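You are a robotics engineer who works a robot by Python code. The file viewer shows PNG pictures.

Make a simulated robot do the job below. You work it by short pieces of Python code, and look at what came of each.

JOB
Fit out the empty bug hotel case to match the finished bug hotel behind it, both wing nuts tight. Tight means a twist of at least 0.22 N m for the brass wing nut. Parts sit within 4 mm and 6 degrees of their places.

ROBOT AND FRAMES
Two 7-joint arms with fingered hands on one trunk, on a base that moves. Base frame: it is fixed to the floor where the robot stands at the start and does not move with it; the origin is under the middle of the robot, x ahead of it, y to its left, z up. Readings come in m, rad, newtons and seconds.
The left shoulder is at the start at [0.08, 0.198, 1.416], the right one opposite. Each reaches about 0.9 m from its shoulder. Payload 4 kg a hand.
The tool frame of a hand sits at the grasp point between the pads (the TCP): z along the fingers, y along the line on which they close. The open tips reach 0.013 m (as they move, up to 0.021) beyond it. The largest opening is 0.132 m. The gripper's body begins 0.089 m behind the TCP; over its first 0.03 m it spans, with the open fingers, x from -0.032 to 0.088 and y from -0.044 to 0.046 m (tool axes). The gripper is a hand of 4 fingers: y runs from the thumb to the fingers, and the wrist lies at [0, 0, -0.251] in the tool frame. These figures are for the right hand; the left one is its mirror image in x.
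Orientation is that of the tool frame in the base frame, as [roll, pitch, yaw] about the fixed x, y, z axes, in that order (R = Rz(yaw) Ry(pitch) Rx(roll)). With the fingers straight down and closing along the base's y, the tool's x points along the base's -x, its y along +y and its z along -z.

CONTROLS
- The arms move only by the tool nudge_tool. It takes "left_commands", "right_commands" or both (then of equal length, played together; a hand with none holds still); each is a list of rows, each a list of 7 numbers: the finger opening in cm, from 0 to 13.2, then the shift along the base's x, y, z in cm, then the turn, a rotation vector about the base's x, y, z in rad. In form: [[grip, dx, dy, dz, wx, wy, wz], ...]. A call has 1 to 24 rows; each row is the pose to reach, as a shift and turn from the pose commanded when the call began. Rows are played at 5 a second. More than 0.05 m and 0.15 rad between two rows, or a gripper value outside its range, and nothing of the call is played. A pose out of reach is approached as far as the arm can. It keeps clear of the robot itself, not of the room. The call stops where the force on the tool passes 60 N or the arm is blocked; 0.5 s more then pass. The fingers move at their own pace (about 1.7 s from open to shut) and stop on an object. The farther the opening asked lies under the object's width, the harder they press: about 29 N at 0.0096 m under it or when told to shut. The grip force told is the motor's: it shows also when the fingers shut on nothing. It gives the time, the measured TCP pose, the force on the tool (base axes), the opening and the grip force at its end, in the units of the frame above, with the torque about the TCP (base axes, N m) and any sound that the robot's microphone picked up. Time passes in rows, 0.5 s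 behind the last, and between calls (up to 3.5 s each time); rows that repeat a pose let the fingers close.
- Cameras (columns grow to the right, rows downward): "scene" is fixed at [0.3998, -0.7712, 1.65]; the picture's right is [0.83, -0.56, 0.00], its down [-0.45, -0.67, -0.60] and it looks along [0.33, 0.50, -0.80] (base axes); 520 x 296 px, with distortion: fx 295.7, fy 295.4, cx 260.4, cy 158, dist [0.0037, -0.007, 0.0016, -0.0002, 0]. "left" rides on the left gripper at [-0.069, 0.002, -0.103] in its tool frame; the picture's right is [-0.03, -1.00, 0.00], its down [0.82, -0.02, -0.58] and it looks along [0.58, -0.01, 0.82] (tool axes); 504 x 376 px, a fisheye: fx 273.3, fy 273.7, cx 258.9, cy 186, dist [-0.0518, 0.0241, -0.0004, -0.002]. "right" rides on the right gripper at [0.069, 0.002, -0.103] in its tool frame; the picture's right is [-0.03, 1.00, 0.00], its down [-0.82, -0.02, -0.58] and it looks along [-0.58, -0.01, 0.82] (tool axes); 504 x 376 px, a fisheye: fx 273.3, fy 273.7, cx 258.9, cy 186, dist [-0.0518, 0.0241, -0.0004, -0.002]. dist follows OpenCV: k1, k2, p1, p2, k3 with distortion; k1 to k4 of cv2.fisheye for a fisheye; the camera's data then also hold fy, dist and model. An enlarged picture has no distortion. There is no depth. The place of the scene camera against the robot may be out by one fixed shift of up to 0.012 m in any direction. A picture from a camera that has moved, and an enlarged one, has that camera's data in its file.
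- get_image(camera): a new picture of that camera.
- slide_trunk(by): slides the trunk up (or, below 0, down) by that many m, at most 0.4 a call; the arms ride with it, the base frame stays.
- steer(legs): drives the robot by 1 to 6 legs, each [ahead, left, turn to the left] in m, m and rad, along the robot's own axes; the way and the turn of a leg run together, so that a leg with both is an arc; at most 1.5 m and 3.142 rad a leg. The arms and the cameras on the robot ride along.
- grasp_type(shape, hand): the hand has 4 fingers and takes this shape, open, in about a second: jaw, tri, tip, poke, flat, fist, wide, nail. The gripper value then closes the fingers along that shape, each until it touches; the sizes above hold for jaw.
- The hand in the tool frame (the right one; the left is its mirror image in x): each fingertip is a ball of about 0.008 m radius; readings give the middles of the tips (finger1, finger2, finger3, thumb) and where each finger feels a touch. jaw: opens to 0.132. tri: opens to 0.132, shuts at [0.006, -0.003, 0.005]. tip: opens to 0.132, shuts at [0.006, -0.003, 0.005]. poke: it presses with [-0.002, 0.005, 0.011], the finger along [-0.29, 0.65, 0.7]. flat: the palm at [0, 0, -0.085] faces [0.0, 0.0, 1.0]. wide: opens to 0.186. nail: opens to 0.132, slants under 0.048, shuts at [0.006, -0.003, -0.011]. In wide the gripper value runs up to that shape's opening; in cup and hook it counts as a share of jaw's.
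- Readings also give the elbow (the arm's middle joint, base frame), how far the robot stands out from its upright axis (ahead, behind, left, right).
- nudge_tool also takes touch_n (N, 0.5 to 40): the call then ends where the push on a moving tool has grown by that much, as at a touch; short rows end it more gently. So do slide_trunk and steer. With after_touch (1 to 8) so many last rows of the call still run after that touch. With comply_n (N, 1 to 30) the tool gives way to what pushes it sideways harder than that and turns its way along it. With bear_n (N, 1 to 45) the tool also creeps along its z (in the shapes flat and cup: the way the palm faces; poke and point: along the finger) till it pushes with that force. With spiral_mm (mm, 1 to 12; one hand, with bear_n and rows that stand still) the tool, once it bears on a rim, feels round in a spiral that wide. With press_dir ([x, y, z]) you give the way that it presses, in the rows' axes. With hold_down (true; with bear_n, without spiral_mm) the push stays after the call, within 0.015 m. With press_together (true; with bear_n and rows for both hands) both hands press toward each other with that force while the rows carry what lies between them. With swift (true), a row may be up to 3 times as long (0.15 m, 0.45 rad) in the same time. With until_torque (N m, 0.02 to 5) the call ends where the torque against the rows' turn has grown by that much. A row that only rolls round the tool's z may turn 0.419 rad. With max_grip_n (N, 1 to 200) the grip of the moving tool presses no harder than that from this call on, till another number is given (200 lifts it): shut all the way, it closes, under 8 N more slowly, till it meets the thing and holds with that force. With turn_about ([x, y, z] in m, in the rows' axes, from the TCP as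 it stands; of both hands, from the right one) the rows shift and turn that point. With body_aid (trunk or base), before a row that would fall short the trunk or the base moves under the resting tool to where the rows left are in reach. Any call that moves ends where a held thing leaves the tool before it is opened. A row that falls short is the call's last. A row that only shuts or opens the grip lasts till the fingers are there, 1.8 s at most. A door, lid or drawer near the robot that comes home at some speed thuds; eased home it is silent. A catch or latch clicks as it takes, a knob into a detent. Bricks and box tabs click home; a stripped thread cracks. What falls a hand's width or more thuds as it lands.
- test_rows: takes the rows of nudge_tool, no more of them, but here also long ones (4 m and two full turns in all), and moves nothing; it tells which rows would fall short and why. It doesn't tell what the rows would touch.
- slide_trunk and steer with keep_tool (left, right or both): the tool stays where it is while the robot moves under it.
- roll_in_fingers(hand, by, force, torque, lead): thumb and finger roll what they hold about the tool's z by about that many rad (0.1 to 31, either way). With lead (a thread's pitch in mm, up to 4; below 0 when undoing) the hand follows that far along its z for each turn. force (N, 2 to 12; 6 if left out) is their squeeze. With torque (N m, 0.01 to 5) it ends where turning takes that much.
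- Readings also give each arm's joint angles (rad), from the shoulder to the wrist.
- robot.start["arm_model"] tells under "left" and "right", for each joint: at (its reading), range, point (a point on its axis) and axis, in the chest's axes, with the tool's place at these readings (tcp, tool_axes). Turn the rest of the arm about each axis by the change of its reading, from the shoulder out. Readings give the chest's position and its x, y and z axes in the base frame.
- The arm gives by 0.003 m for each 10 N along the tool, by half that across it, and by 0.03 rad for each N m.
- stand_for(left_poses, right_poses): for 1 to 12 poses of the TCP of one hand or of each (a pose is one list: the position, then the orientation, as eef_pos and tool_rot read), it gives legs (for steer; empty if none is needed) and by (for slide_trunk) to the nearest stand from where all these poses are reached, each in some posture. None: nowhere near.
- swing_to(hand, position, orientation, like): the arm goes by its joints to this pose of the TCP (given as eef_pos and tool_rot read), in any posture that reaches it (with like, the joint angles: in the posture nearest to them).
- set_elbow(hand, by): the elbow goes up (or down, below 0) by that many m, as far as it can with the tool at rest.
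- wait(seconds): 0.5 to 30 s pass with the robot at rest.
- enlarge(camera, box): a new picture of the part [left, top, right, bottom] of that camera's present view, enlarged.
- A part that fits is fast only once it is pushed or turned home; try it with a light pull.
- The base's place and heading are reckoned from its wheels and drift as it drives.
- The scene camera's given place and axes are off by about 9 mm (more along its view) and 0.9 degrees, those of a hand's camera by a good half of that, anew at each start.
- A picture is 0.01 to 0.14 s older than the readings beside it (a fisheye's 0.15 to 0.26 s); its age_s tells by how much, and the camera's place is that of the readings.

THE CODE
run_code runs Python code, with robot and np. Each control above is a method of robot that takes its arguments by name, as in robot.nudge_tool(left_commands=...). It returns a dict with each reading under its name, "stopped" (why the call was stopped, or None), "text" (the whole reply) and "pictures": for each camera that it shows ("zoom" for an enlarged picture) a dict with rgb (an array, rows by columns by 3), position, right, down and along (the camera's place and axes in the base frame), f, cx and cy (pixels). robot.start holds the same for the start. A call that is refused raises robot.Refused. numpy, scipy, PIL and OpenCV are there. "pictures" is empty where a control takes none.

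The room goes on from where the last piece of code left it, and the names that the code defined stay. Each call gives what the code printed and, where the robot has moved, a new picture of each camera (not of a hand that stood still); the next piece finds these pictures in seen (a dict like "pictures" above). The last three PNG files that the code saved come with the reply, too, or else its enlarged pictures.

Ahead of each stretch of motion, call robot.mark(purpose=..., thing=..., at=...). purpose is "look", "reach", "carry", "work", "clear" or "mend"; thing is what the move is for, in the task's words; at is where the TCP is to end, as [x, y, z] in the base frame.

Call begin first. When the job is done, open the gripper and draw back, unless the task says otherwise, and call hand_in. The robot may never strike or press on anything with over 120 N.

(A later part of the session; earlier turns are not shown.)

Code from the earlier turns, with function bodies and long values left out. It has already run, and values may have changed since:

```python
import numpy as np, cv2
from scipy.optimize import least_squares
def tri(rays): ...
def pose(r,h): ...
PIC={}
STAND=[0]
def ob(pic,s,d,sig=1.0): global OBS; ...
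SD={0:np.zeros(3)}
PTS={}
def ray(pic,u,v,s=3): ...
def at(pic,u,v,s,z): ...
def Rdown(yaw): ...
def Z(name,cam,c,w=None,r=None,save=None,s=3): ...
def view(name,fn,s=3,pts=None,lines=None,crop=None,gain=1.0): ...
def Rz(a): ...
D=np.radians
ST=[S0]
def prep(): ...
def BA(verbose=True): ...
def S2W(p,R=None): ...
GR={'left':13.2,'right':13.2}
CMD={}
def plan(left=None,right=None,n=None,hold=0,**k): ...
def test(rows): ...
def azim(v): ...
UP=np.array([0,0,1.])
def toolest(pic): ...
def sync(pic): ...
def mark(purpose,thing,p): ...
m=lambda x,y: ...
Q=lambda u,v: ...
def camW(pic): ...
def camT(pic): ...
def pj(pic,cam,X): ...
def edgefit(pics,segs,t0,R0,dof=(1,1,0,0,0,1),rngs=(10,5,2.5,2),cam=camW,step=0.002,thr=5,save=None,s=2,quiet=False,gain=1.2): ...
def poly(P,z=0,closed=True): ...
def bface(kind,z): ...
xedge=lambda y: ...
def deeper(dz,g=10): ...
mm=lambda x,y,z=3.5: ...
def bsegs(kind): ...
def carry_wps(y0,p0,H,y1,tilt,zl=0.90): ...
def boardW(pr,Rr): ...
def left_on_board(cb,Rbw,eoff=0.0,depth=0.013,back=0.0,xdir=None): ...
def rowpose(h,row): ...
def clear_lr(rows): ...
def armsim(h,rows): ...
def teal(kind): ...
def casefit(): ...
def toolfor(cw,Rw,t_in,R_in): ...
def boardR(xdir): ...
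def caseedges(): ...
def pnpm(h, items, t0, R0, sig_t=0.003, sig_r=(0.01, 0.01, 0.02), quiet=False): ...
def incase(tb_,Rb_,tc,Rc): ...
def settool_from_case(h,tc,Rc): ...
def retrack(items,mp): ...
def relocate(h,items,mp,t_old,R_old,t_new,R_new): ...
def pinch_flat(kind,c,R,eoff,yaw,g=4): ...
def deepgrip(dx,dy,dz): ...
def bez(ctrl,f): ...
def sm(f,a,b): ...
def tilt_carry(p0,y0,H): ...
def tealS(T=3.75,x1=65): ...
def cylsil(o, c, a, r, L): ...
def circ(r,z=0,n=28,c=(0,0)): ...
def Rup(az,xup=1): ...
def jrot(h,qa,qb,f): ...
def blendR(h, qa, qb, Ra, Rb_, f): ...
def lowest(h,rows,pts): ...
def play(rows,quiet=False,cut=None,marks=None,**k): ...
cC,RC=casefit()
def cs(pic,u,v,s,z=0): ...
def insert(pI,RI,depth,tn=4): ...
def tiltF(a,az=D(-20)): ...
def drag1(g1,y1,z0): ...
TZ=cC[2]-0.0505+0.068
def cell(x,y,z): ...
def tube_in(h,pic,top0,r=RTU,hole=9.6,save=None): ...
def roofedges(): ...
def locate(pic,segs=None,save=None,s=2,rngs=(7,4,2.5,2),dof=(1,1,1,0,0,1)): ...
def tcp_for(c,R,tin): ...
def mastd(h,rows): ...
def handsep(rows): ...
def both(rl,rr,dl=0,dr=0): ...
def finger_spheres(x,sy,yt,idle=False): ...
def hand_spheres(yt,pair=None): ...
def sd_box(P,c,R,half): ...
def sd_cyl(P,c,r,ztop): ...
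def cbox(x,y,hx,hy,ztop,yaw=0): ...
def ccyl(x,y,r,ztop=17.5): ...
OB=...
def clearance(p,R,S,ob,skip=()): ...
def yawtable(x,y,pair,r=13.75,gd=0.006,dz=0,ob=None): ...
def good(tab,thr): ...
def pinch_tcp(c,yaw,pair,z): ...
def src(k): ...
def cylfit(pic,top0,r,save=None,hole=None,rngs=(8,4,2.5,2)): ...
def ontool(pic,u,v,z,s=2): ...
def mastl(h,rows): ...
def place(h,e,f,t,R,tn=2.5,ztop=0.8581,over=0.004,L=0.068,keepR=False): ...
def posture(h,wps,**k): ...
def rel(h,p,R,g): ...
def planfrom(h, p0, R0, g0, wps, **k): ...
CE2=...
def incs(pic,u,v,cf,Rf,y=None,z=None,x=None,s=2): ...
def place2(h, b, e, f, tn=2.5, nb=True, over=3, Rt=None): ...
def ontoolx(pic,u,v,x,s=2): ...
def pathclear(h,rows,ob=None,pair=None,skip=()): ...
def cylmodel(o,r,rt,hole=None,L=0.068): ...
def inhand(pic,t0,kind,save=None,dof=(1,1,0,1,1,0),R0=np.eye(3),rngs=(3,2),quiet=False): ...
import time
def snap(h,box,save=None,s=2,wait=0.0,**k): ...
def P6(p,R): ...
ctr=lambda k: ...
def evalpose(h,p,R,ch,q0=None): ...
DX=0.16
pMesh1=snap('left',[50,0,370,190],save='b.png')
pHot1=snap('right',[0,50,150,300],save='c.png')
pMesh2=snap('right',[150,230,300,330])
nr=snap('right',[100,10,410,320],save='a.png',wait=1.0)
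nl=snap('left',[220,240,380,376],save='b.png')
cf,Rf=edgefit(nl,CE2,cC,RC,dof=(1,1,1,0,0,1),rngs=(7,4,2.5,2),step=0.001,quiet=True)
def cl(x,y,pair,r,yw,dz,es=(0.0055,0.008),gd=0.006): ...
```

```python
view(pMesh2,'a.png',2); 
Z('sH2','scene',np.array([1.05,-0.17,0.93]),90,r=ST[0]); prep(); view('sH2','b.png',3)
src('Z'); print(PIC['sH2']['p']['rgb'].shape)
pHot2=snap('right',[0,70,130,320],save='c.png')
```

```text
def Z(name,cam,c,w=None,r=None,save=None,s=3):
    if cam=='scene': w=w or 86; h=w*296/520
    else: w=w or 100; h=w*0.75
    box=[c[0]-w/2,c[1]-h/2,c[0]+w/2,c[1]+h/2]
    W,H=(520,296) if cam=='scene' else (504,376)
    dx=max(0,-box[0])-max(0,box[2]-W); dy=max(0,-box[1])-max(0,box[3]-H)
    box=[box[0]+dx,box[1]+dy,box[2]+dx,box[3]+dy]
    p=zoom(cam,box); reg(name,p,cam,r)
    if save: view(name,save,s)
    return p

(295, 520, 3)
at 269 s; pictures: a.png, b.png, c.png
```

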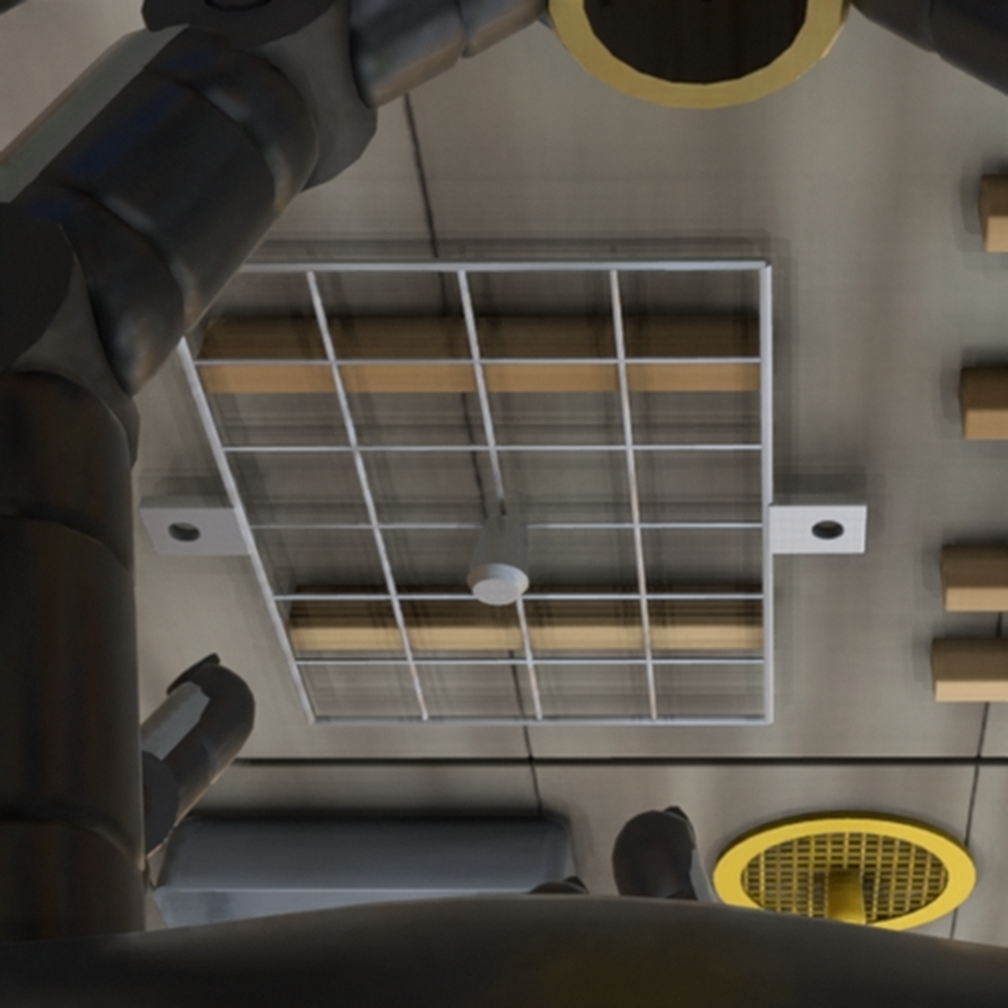

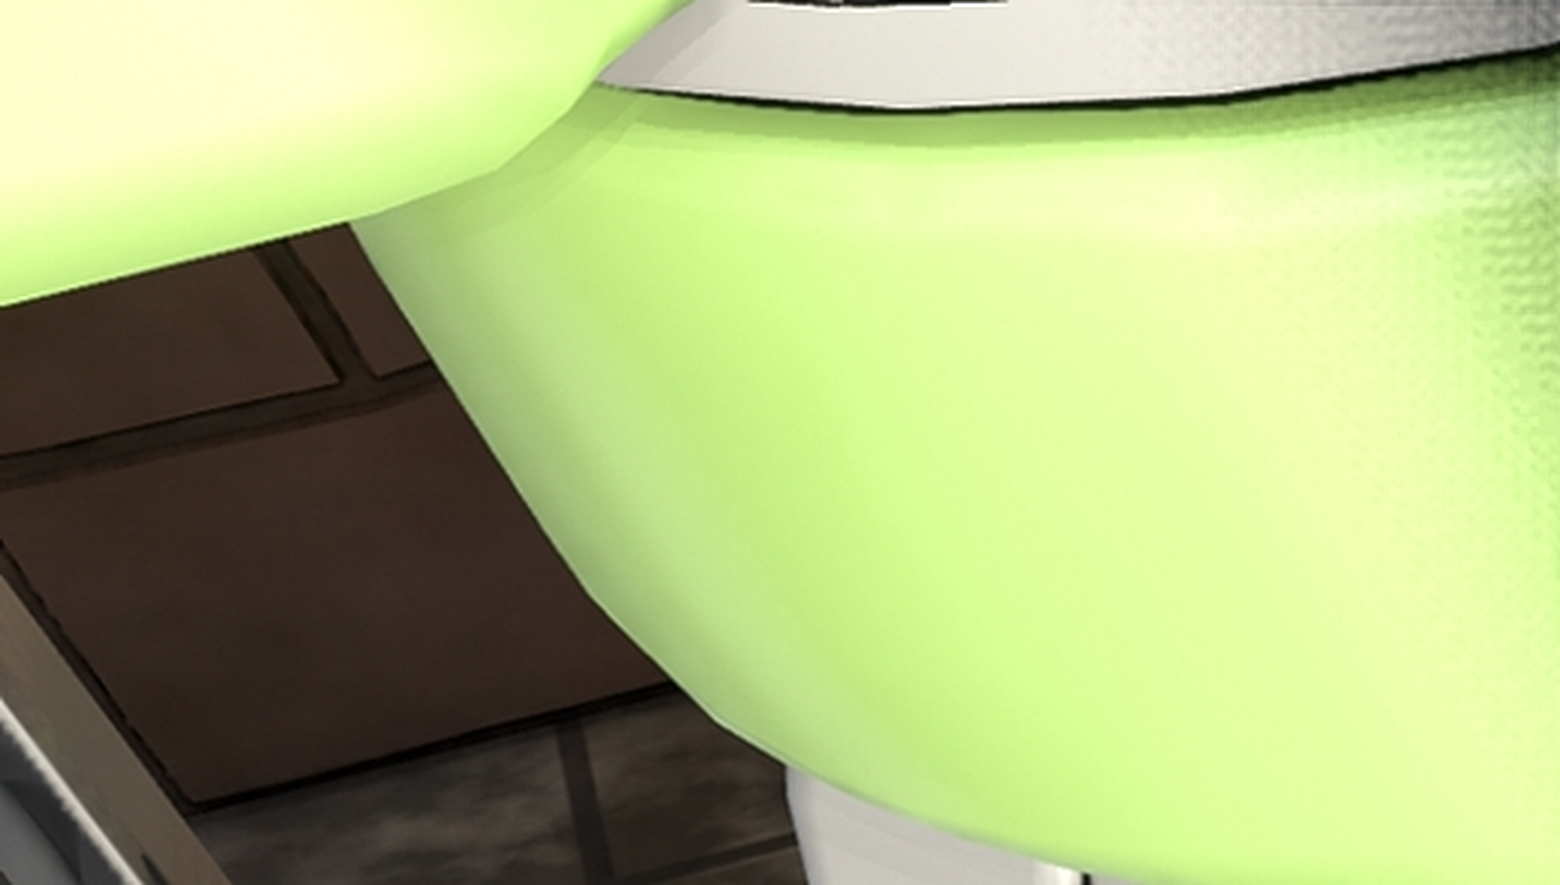

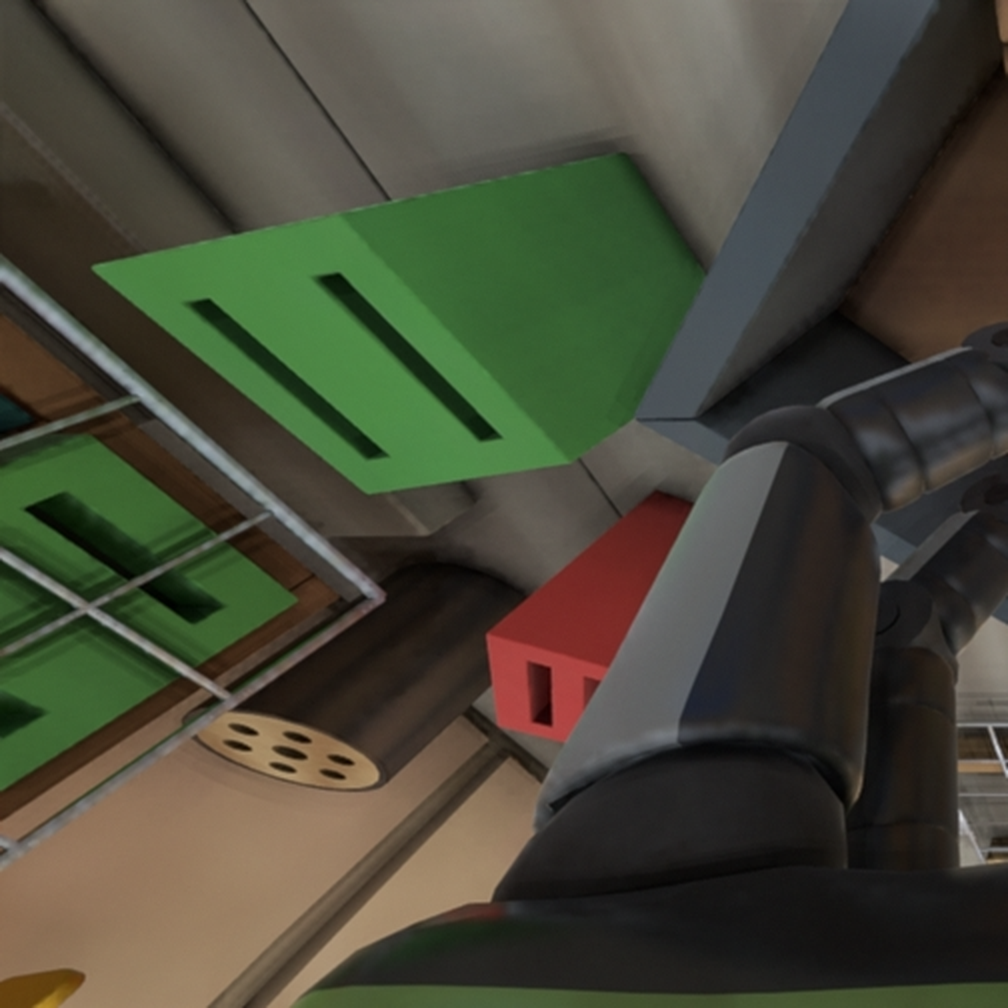

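```python
PIC.pop('sH2',None)
mp={'hN':((443,628),(827,529)),'hF':((846,272),(184,531)),'kn':((602,483),(497,588)),'c--':((643,792),(767,265)),'c-+':((190,291),(769,721)),'t1':((403,620),(864,553)),'t2':((450,665),(866,505))}
MP={}
for k,(a,b) in mp.items():
    o=tri([ray(pMesh1,*a,2),ray(pMesh2,*b,2)]); MP[k]=o; print(k,o)
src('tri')
```

```text
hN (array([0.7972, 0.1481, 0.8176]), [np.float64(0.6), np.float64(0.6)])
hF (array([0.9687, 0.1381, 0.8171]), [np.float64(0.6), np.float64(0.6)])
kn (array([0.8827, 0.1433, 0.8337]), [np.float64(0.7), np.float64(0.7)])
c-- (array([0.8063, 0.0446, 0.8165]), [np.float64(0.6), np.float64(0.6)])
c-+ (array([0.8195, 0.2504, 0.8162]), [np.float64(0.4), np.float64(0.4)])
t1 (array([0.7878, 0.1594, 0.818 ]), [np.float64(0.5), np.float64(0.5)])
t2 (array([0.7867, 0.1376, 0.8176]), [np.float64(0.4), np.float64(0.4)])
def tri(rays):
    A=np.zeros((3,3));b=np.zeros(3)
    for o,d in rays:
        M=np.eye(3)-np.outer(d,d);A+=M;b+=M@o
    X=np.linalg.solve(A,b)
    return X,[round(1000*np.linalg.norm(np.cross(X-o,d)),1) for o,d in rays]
at 269 s; pictures: none, as the robot has not moved
```

```python
def pts_px(pic,X,s=2): return np.round((pj(pic,camW(pic),np.atleast_2d(X))[0]+0.5)*s-0.5)
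hp=[((-103,-70.8,0),pHot1,254,143),((-103,70.8,0),pHot1,556,562),((-103,-35.4,0),pHot1,346,281),((-103,0,0),pHot1,430,396),((-103,35.4,0),pHot1,498,488),((-68.6,-35.4,0),pHot1,198,302),((-68.6,0,0),pHot1,318,431),((-34.3,0,0),pHot1,155,490),((-34.3,35.4,0),pHot1,277,604),((0,35.4,0),pHot1,96,696),((-34.3,70.8,0),pHot1,370,690),((-68.6,70.8,0),pHot1,474,617),((-103,70.8,0),pHot2,379,597),((-103,0,0),pHot2,138,397),((-68.6,35.4,0),pHot2,87,608)]
RH0=np.c_[UP,[0,1,0],[-1,0,0]]
def fh(x):
    R=Rz(x[3])@RH0; return np.concatenate([np.cross(x[:3]+R@np.array(m)/1000-o,d) for m,pic,u,v in hp for o,d in [ray(pic,u,v,2)]])*1000
so=least_squares(fh,[1.043,-0.177,0.96,0],x_scale=.01); print(so.x,np.degrees(so.x[3]),np.round(np.linalg.norm(so.fun.reshape(-1,3),axis=1),1))
cH=so.x[:3]; RHo=Rz(so.x[3])@RH0
print('knob top',cH+RHo@[0,0,0.016],PTS['hknob'],'nutL',cH+RHo@[0,0.0858,0.012],PTS['hnutL'])
def inH(pic,u,v,z,s=2):
    o,d=ray(pic,u,v,s); o=RHo.T@(o-cH)*1000; d=RHo.T@d; return np.round(o+d*(z-o[2])/d[2],1)
print('stud',inH(pHot1,328,823,15),'wings',inH(pHot1,424,770,18),inH(pHot1,245,882,18))
print('log holes',[inH(pHot1,u,v,-4) for u,v in((112,628),(170,673),(128,738),(15,758),(48,692))])
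print('bench log holes',[np.round(at(pHot1,u,v,2,0.868),4) for u,v in((465,699),(436,677),(476,683),(504,707),(493,721),(455,714),(427,692))])
```

```text
[ 1.0454 -0.177   0.9593 -0.0716] -4.101671524610928 [1.3 1.2 0.7 0.9 0.5 0.9 1.5 0.6 0.5 0.1 0.5 1.  0.6 2.1 0.9]
knob top [ 1.0295 -0.1758  0.9593] [ 1.0262 -0.1762  0.9602] nutL [ 1.0396 -0.0906  0.9593] [ 1.0362 -0.0915  0.9606]
stud [ 0.8 85.7 15. ] wings [-19.7  90.1  18. ] [19.1 81.9 18. ]
log holes [array([-12.5,  25.3,  -4. ]), array([-12.3,  40.3,  -4. ]), array([ 1.2, 48.8, -4. ]), array([13.2, 40.6, -4. ]), array([ 2.1, 31.7, -4. ])]
bench log holes [array([ 1.1252, -0.0448,  0.868 ]), array([ 1.1275, -0.0591,  0.868 ]), array([ 1.1125, -0.0543,  0.868 ]), array([ 1.1111, -0.0385,  0.868 ]), array([ 1.1232, -0.0297,  0.868 ]), array([ 1.1374, -0.0355,  0.868 ]), array([ 1.139 , -0.0503,  0.868 ])]
at 269 s; pictures: none, as the robot has not moved
```

```python
def hbox(x,y,z,hx,hy,hz): return lambda P:sd_box(P,cH+RHo@np.array([x,y,z])/1000,RHo,np.array([hx,hy,hz])/1000)
OH=dict(hbody=hbox(0,0,-38,108,75,40),hpost=hbox(0,0,-38,13,97,40),hnutL=hbox(0,86,10,23,9,12),hnutR=hbox(0,-86,10,23,23,12),hknob=hbox(0,0,9,7,7,10),hroof=hbox(148,0,-44,52,90,36),hbase=hbox(-133,0,-40,26,85,50))
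pn,Rn=locate(nr,CE2)
pG,RG=pinch_tcp(PTS['tube2'],D(41.5),-1,0.8675); pw=pG+[-DX,0,0.045]
rr=[rel('right',pn,Rn,3.6)]+[rel('right',pn+[0,0,0.001],Rn,3.6)]*2+planfrom('right',pn+[0,0,0.001],Rn,3.6,[(pn+[0,0,0.012],Rn,3.6,0.008),(pn+[0,0,0.045],Rn,3.6,0.02),(pw+[-0.003,0.04,0.008],Rdown(D(53)),4.0,0.04),(pw,RG,4.2,0.03)],smooth=0.6)
rows={'right':rr}; print(test(rows),pathclear('right',rr))
mark('clear','yellow tube',pw); r=play(rows)
nr=snap('right',[100,10,410,320],wait=0.8); print(toolest(nr)[0])
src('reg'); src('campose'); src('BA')
```

```text
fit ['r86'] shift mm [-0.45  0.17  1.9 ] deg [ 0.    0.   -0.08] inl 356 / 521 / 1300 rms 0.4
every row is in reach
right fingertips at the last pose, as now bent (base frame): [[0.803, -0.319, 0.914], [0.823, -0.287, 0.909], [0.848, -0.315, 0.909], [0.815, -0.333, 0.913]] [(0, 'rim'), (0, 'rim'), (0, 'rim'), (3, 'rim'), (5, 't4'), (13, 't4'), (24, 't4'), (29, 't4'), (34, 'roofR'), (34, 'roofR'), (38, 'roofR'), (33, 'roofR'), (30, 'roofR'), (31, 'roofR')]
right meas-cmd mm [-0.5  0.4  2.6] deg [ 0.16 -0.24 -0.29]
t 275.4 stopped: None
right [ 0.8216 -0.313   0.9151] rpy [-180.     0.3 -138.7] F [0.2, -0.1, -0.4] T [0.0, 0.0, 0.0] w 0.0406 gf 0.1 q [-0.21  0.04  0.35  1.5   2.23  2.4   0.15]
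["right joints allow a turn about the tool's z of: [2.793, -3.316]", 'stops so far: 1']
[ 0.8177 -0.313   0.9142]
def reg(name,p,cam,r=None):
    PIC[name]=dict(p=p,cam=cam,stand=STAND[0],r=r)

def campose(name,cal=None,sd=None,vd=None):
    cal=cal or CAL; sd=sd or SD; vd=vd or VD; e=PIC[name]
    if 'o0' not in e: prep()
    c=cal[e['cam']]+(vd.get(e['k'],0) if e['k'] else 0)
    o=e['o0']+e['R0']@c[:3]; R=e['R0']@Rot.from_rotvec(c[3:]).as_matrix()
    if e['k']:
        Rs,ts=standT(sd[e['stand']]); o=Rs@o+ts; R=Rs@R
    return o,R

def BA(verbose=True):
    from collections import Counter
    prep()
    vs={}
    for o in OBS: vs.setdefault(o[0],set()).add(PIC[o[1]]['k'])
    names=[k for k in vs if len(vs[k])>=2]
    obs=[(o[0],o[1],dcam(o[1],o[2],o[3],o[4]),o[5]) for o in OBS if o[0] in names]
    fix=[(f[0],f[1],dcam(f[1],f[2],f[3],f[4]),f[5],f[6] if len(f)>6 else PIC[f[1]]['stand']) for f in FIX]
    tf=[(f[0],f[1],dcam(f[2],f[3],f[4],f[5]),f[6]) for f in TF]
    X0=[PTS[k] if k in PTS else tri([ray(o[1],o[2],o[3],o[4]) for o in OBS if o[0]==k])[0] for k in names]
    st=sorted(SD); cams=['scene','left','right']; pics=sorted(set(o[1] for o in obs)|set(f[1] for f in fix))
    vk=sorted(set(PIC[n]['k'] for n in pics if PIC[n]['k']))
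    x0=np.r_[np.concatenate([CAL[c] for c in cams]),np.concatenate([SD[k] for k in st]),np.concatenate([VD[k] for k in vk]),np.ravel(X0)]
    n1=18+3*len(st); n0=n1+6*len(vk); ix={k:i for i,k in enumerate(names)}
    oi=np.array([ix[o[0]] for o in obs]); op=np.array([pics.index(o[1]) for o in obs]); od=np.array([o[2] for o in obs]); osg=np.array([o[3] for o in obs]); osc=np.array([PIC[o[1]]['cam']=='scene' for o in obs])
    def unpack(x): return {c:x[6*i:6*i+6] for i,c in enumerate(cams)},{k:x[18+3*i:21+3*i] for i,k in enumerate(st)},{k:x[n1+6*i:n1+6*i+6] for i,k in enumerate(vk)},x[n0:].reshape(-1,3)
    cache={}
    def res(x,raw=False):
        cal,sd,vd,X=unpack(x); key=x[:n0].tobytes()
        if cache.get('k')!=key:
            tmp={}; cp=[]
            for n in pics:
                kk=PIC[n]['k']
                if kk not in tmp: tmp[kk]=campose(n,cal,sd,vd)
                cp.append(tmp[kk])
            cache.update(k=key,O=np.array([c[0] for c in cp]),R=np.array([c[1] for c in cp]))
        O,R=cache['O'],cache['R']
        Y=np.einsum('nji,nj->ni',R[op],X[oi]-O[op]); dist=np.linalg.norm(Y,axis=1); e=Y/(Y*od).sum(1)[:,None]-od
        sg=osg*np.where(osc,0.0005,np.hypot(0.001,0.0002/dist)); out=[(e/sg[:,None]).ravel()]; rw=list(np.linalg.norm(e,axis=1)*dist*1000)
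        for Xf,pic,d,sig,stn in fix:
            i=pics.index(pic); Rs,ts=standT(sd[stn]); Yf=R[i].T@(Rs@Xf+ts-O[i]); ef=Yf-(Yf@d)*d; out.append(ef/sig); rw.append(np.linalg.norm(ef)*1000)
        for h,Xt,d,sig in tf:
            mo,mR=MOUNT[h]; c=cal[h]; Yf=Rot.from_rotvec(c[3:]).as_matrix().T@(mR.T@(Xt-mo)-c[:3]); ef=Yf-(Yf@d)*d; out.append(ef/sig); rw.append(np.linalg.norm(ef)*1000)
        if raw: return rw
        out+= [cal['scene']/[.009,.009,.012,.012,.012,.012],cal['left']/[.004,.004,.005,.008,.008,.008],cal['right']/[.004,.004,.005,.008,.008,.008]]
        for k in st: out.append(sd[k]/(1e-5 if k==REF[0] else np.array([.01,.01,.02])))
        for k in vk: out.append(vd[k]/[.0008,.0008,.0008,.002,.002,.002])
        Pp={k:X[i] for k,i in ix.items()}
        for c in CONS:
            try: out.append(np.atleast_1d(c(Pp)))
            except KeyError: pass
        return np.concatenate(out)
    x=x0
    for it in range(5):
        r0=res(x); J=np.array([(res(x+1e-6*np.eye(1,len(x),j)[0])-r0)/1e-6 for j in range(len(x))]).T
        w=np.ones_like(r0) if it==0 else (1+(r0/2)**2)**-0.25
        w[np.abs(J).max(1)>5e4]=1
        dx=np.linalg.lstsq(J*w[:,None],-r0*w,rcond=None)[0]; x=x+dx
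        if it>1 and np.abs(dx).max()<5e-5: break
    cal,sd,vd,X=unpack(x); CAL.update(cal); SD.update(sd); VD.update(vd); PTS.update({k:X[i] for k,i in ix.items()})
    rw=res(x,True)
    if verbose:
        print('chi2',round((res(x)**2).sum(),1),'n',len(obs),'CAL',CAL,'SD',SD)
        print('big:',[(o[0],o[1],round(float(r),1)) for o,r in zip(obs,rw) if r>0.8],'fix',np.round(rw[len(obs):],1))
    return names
at 275 s; pictures: scene, right, 357_zoom.png
```

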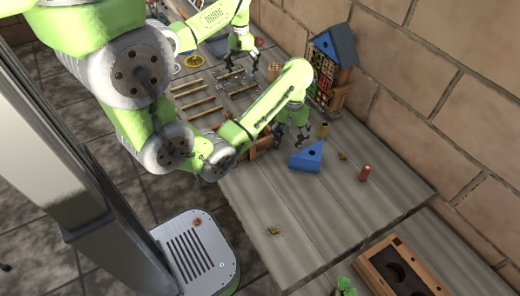

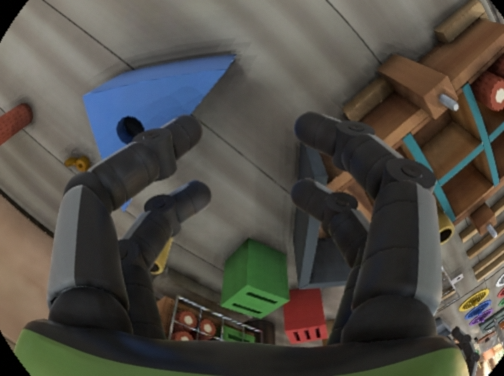

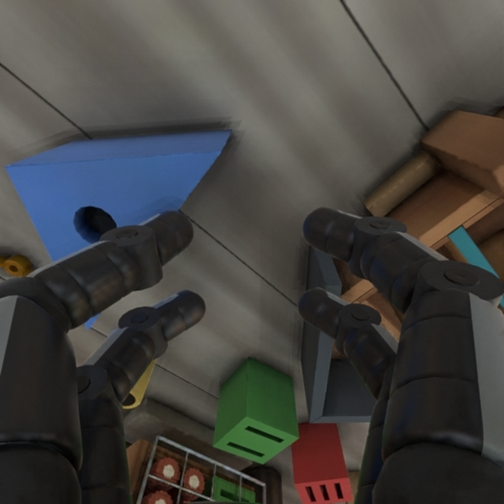

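```python
def palm(h):
    sx=1 if h=='right' else -1; Pp=[]
    for z in(-.089,-.105,-.12,-.138):
        for x in np.linspace(-.035,.088,12): Pp+=[(sx*x,-.046,z),(sx*x,.046,z)]
        for y in np.linspace(-.046,.046,10): Pp+=[(-sx*.035,y,z),(sx*.088,y,z)]
    for x in np.linspace(-.035,.088,8):
        for y in np.linspace(-.046,.046,7): Pp.append((sx*x,y,-.089))
    for z in np.arange(-.15,-.31,-.02): Pp+=[(.046*np.cos(a),.046*np.sin(a),z) for a in np.arange(16)*np.pi/8]
    return np.array(Pp),np.zeros(len(Pp))
def fullhand(h,g,pair=None):
    a=hand_spheres(g/200+0.008,pair); b=palm(h); return np.r_[a[0],b[0]],np.r_[a[1],b[1]]
def hclear(h,p,R,g,ob=None): d,k=clearance(p,R,fullhand(h,g),ob or OH); return round(float(d)*1000,1),k
ok=True
for h in('left','right'):
    p,R=S2W(*pose(ST[0],h)); c=hclear(h,p+[DX,0,0],R,GR[h]); print(h,p+[DX,0,0],c); ok&=c[0]>15
if ok:
    mark('reach','yellow tube',pG+[0,0,0.045])
    r=robot.steer(legs=[[DX,0,0]]); ST[0]=r; print(r['text'])
    STAND[0]=2; SD[2]=SD[1].copy(); CMD.clear()
    time.sleep(1.0)
    nr=snap('right',[100,10,410,320],save='a.png'); nl=snap('left',[100,10,420,330],save='b.png')
```

```text
left [1.0393 0.0749 0.9273] (94.2, 'hpost')
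right [ 0.9779 -0.3126  0.9151] (25.4, 'hnutR')
clock: 277.2
left_eef_pos: [1.037, 0.0764, 0.9278]
left_tool_rot: [-3.138, -0.004, -2.251]
left_force: [0.0, -0.4, -0.5]
left_wrist_torque: [0.01, -0.01, -0.02]
left_gripper_width: 0.0753
left_gripper_force: 0.1
left_shape: jaw
left_fingertips: [[-0.0182, 0.0456, 0.005], [0.0182, 0.046, 0.005], [0.018, -0.0463, 0.0046], [-0.0185, -0.0466, 0.0049]]
left_joint angles: [0.173, 0.035, 0.841, 0.852, 2.403, 2.143, -1.599]
left_elbow: [0.7343, 0.0219, 1.1662]
right_eef_pos: [0.9793, -0.3124, 0.9171]
right_tool_rot: [3.141, 0.005, -2.416]
right_force: [0.6, 0.0, 0.7]
right_wrist_torque: [0.01, 0.0, 0.0]
right_gripper_width: 0.0406
right_gripper_force: 0.0
right_shape: jaw
right_fingertips: [[0.0171, 0.0279, 0.0046], [-0.0177, 0.0277, 0.0057], [-0.0182, -0.0288, 0.0049], [0.018, -0.0292, 0.0049]]
right_joint angles: [-0.211, 0.038, 0.351, 1.499, 2.224, 2.412, 0.143]
right_elbow: [0.6876, -0.3798, 1.1037]
trunk travel left (down, up): [-0.825, 0.015]
robot x, y, heading: [0.5002, -0.2019, 0.003]
stands out: [0.612, 0.275, 0.359, 0.278]
chest position: [0.5009, -0.2019, 1.4151]
chest axes: [[1.0, 0.0041, 0.0007], [-0.0041, 1.0, -0.0003], [-0.0007, 0.0003, 1.0]]
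stops so far: 1
at 277 s; pictures: scene, right, left, a.png, b.png
```

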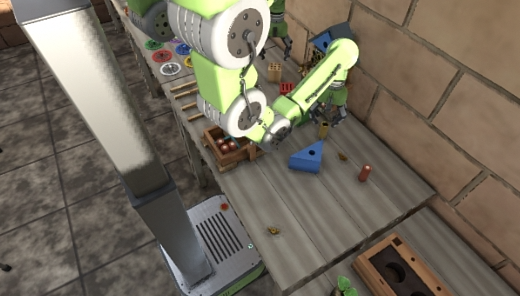

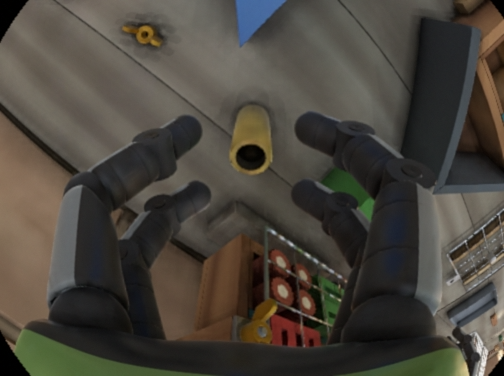

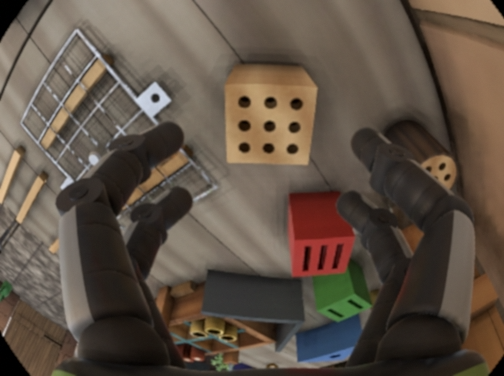

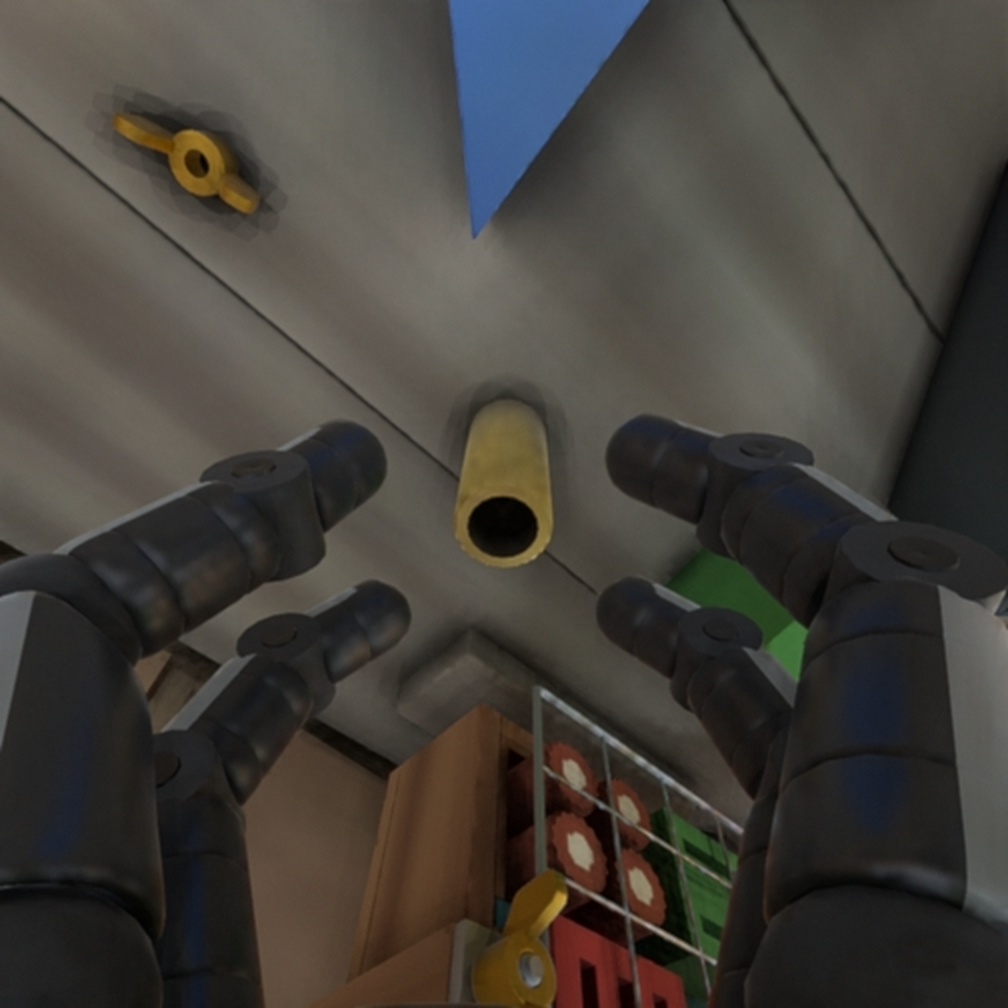

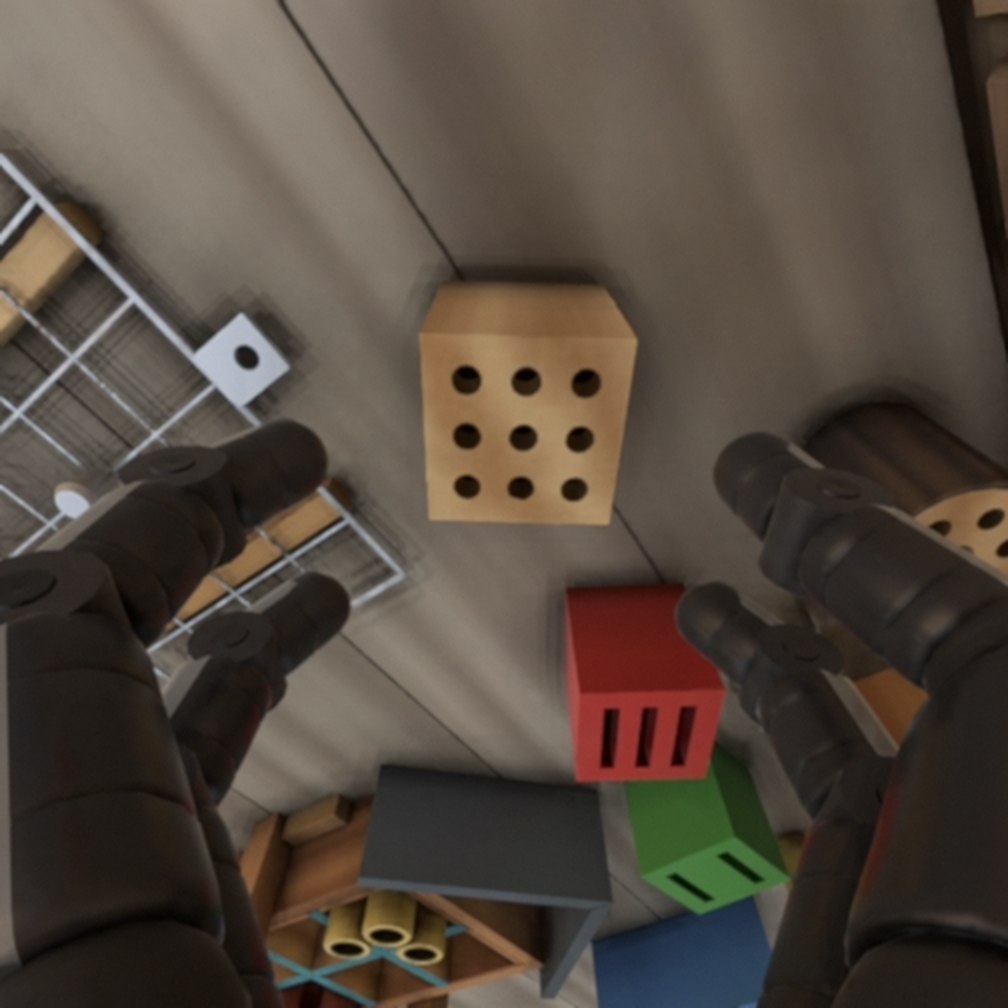

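```python
ob(nl,2,dict(blk1=(421,334),blk2=(637,339),blk3=(609,524),blk4=(429,519),red1=(581,692),red2=(724,687),red3=(705,778),red4=(577,780),gr1=(738,842),gr4=(642,877),gr3=(703,912),gr2=(789,878),mhF=(246,357),mkn=(71,501)))
ob(nr,2,dict(tube2=(503,525),nut2=(198,162),gC=(474,238)))
ob(pMesh1,2,dict(mhF=(846,272),mhN=(443,628),mkn=(602,483))); ob(pMesh2,2,dict(mhF=(184,531),mhN=(827,529),mkn=(497,588)))
ob(pHot1,2,dict(gr2=(448,293),gr3=(622,255),gr4=(731,439),gr1=(585,464),log=(465,699))); ob(pHot2,2,dict(gr2=(92,268),gr3=(342,213),gr4=(569,462),gr1=(369,494),log=(290,752),red3=(487,634)))
old={k:v.copy() for k,v in PTS.items()}; cC0=cC.copy()
BA()
for k in ['blk1','blk3','red1','red3','gr1','gr2','gr3','gr4','log','tube2','nut2','gC','mhF','mhN','mkn','case_nr','case_fl']: print(k,np.round(PTS[k],4),np.round((PTS[k]-old.get(k,PTS[k]))*1000,1))
```

```text
chi2 356.0 n 271 CAL {'scene': array([-0.0003,  0.0166, -0.0004,  0.0039,  0.0004, -0.0012]), 'left': array([-0.0019, -0.001 ,  0.0019, -0.0064, -0.011 , -0.0032]), 'right': array([ 0.0044,  0.0039, -0.0005, -0.0006, -0.0001, -0.0069])} SD {0: array([0., 0., 0.]), 1: array([-0.0031,  0.001 , -0.0022]), 2: array([-0.0019,  0.0017, -0.007 ])}
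big: [('roofapex', 'zF', 1.3), ('case_fr', 'sCase', 1.0), ('in_nr', 'sCase', 0.8), ('in_nl', 'l2a', 0.9), ('in_fr', 'l2a', 1.1), ('roofapex', 'l2a', 0.9), ('roofR', 'l2a', 0.9), ('tube3', 'l2a', 1.0), ('gr1', 'l2a', 0.9), ('red4', 'l2a', 1.2), ('d1c', 'l2a', 0.9), ('gr3', 'zA', 0.9), ('red4', 'zA', 1.7), ('gr4', 'r22', 1.0), ('gr3', 'r22', 0.9), ('red3', 'r22', 1.4), ('log', 'r22', 1.2), ('roofapex', 'r22', 1.2), ('studR', 'r22', 2.4), ('stick2', 'r22', 1.3), ('d1d', 'r22', 1.4), ('blk3', 'l20', 0.9), ('log', 'sHotel', 1.1), ('gr2', 'l25', 0.9), ('gA', 'l25', 1.1), ('gr1', 'l91', 1.8), ('gr3', 'l91', 1.1), ('gr2', 'l91', 1.3)] fix [1.7 1.8 0.6 0.6 0.6 1.  1.  1.  1.  1.5 0.3 0.3 0.8 0.9 1.  0.7 0.6 0.5]
blk1 [1.0354 0.1126 0.868 ] [0.4 0.7 0.2]
blk3 [1.0433 0.0346 0.8682] [-1.6 -0.4  1. ]
red1 [ 0.9943 -0.0235  0.8678] [-0.3  0.4  0.4]
red3 [ 1.0073 -0.1009  0.8683] [-0.2  0.4  0.8]
gr1 [ 0.9972 -0.1524  0.8688] [-0.8  0.2  1.1]
gr2 [ 1.0032 -0.2071  0.868 ] [-0.4  0.7  0.7]
gr3 [ 0.9488 -0.2127  0.8671] [ 0.1  0.1 -0.1]
gr4 [ 0.9431 -0.1578  0.8683] [-0.2  0.7  0.4]
log [ 1.125  -0.0442  0.8685] [0.  0.5 0.3]
tube2 [ 0.9918 -0.3004  0.8685] [-0.1  0.6  0.4]
nut2 [ 0.9829 -0.419   0.8114] [ 0.7  0.6 -0. ]
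gC [ 0.941  -0.3498  0.8684] [-0.4  0.5  0.6]
mhF [0.9694 0.1385 0.8175] [0. 0. 0.]
mhN [0.7978 0.1489 0.8172] [0. 0. 0.]
mkn [0.8834 0.1443 0.8334] [0. 0. 0.]
case_nr [ 0.6081 -0.2266  0.8586] [0.1 0.1 0.3]
case_fl [ 0.8335 -0.0895  0.8584] [-0.1  0.3  0.3]
at 277 s; pictures: none, as the robot has not moved
```

```python
HB=0.0275
def blockmodel(o,hb=HB,L=0.068,full=True):
    # frame: origin top centre, z up; o = camera in this frame
    c=[(hb,hb),(-hb,hb),(-hb,-hb),(hb,-hb)]; sg=[((*c[i],0),(*c[(i+1)%4],0)) for i in range(4)]
    nn=[(0,1),(-1,0),(0,-1),(1,0)]; vis=[np.dot(o[:2],n)>hb+0.003 for n in nn]
    for i in range(4):
        if vis[i] and full: sg+=[((*c[i],-L),(*c[(i+1)%4],-L))]
        if vis[i] or vis[i-1]: sg+=[((*c[i],0),(*c[i],-L if full else -0.015))]
    return sg
def blockfit(pic,t0,R0,dof=(1,1,0,0,0,1),cam=None,save=None,rngs=(5,3,2),hb=HB,extra=[],full=True):
    cam=cam or camW; o=cam(pic)[0]
    return edgefit(pic,blockmodel(R0.T@(o-t0),hb,full=full)+extra,t0,R0,dof=dof,rngs=rngs,cam=cam,save=save,step=0.001)
cBk=ctr('blk'); cBk[2]=0.8682
print([round(float(np.linalg.norm(PTS[f'{k}{i}']-PTS[f'{k}{i%4+1}'])*1000),1) for k in('blk','red','gr') for i in(1,2,3,4)])
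tB,RBk=blockfit(nl,cBk,Rz(D(51)),save='a.png'); print(tB,azim(RBk[:,0]))
t2f=inhand(nr,ontool(nr,503,525,0.047),'tube',dof=(1,1,1,0,0,0))[0]; t2w=at(nr,503,525,2,0.8685); print(t2w,toolest(nr)[0]+toolest(nr)[1]@t2f)
sync(nl); sync(nr)
```

```text
[55.7, 55.4, 55.9, 55.1, 55.0, 55.8, 55.2, 55.7, 55.0, 54.7, 55.3, 54.4]
fit ['l91'] shift mm [-0.18  0.78  0.  ] deg [ 0.    0.   -0.47] inl 231 / 386 / 411 rms 0.27
[1.0392 0.0745 0.8682] 0.8819416457979914
fit ['r90'] shift mm [-0.02 -0.    0.05] deg [0. 0. 0.] inl 218 / 222 / 240 rms 0.24
top [-17.9  -1.5  43.1] bottom [-17.9  -1.5 111.1]
[ 0.9917 -0.3004  0.8685] [ 0.9902 -0.3018  0.8737]
sync left est-meas [-0.2 -0.1 -0.3] [ 0.1  -0.05  0.02]
sync right est-meas [-1.   0.1 -0.3] [-0.06 -0.01  0.06]
at 277 s; pictures: a.png
```

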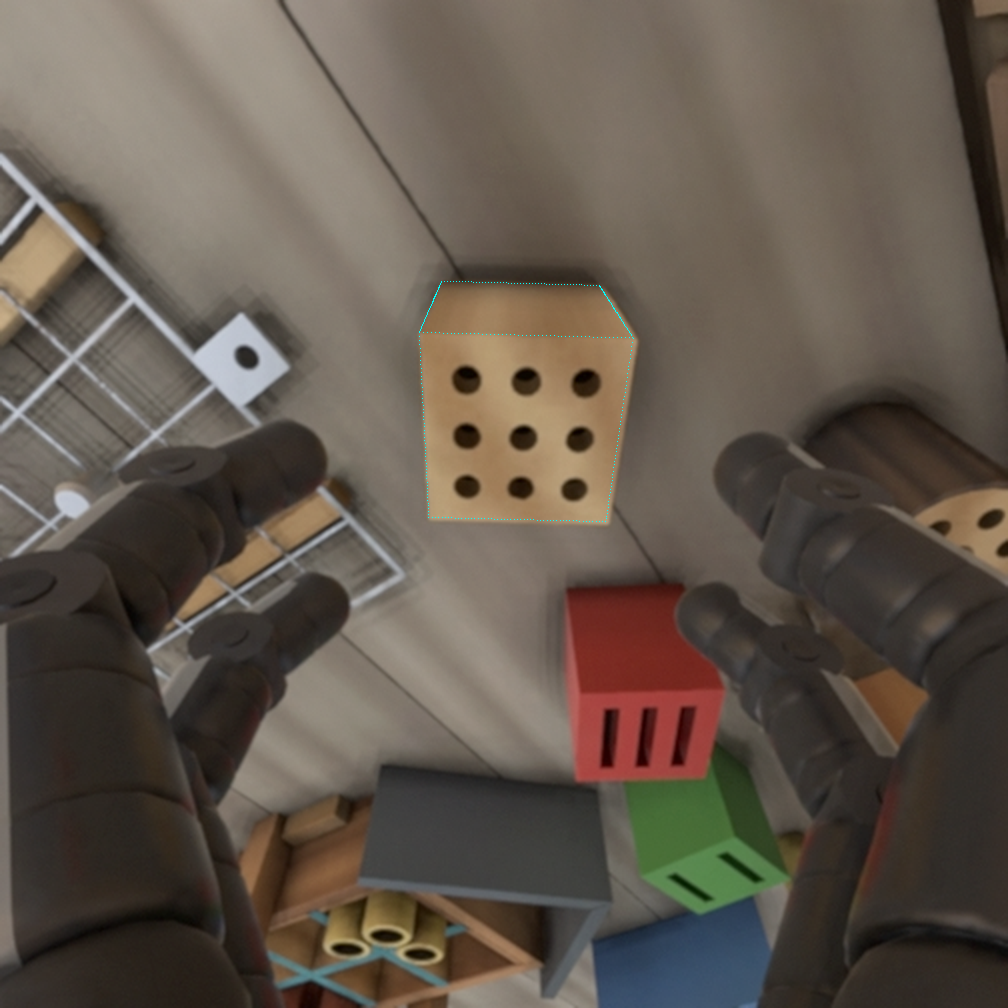

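```python
pGL=np.array([tB[0],tB[1],0.8665]); RGL=Rdown(azim(RBk[:,0]))
pG,RG=pinch_tcp((t2w+[0.9902,-0.3018,0.8685])/2,D(41.5),-1,0.8675)
rl=plan(left=[(pGL+[0,0,0.018],RGL,6.6,0.012),(pGL,RGL,6.4,0.007)],smooth=0.4)['left']
rr=plan(right=[(pG+[0,0,0.015],RG,4.0,0.01),(pG,RG,4.0,0.006)],smooth=0.4)['right']
rows=both(rl,rr); print(test(rows),hclear('right',pG,RG,4.0))
mark('reach','yellow tube',pG); r=play(rows); time.sleep(1)
nl=snap('left',[120,20,400,300],save='a.png'); nr=snap('right',[150,90,370,310],save='b.png')
tS,_=inhand(nr,[-0.018,0,-0.002],'tube',dof=(1,1,1,0,0,0),rngs=(7,4,2))
RF=np.diag([-1.,1,-1])
tL,RL=blockfit(nl,np.array([0,0,-0.0015]),RF,dof=(1,1,1,0,0,1),cam=camT,save='c.png',hb=0.0277); print(tL,RL)
```

```text
every row is in reach
left fingertips at the last pose, as now bent (base frame): [[1.019, 0.118, 0.861], [0.996, 0.091, 0.861], [1.067, 0.033, 0.86], [1.09, 0.061, 0.86]]
right fingertips at the last pose, as now bent (base frame): [[0.951, -0.303, 0.86], [0.978, -0.279, 0.859], [1.016, -0.321, 0.86], [0.989, -0.346, 0.86]] (12.8, 'hnutR')
left meas-cmd mm [ 4.2  0.3 -0.1] deg [-0.25  0.24  0.1 ]
right meas-cmd mm [ 2.7 -1.2 -2. ] deg [0.07 0.14 0.07]
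t 279.0 stopped: None
left [1.0434 0.0755 0.8664] rpy [ 180.    -0.3 -129. ] F [0.8, -0.2, -0.3] T [-0.04, 0.02, -0.03] w 0.0647 gf 0.0 q [ 0.17  0.12  0.65  0.81  2.52  1.92 -1.48]
right [ 0.9829 -0.3139  0.8655] rpy [ 179.9   -0.1 -138. ] F [0.1, 0.1, -0.3] T [0.0, 0.03, 0.04] w 0.0406 gf 0.1 q [-0.21  0.09  0.23  1.43  2.38  2.18  0.28]
["left joints allow a turn about the tool's z of: [1.571, -4.538]", "right joints allow a turn about the tool's z of: [2.618, -3.316]", 'stops so far: 1']
fit ['r93'] shift mm [-0. -0.  0.] deg [0. 0. 0.] inl 228 / 233 / 240 rms 0.35
top [-18.1   0.1  -3.8] bottom [-18.1   0.1  64.2]
fit ['l92'] shift mm [-0.33 -0.51  1.31] deg [0.   0.   0.28] inl 356 / 367 / 411 rms 0.25
[-0.0003 -0.0005 -0.0002] [[-1.     -0.0048  0.    ]
 [-0.0048  1.      0.    ]
 [ 0.      0.     -1.    ]]
at 279 s; pictures: scene, right, left, a.png, b.png, c.png
```

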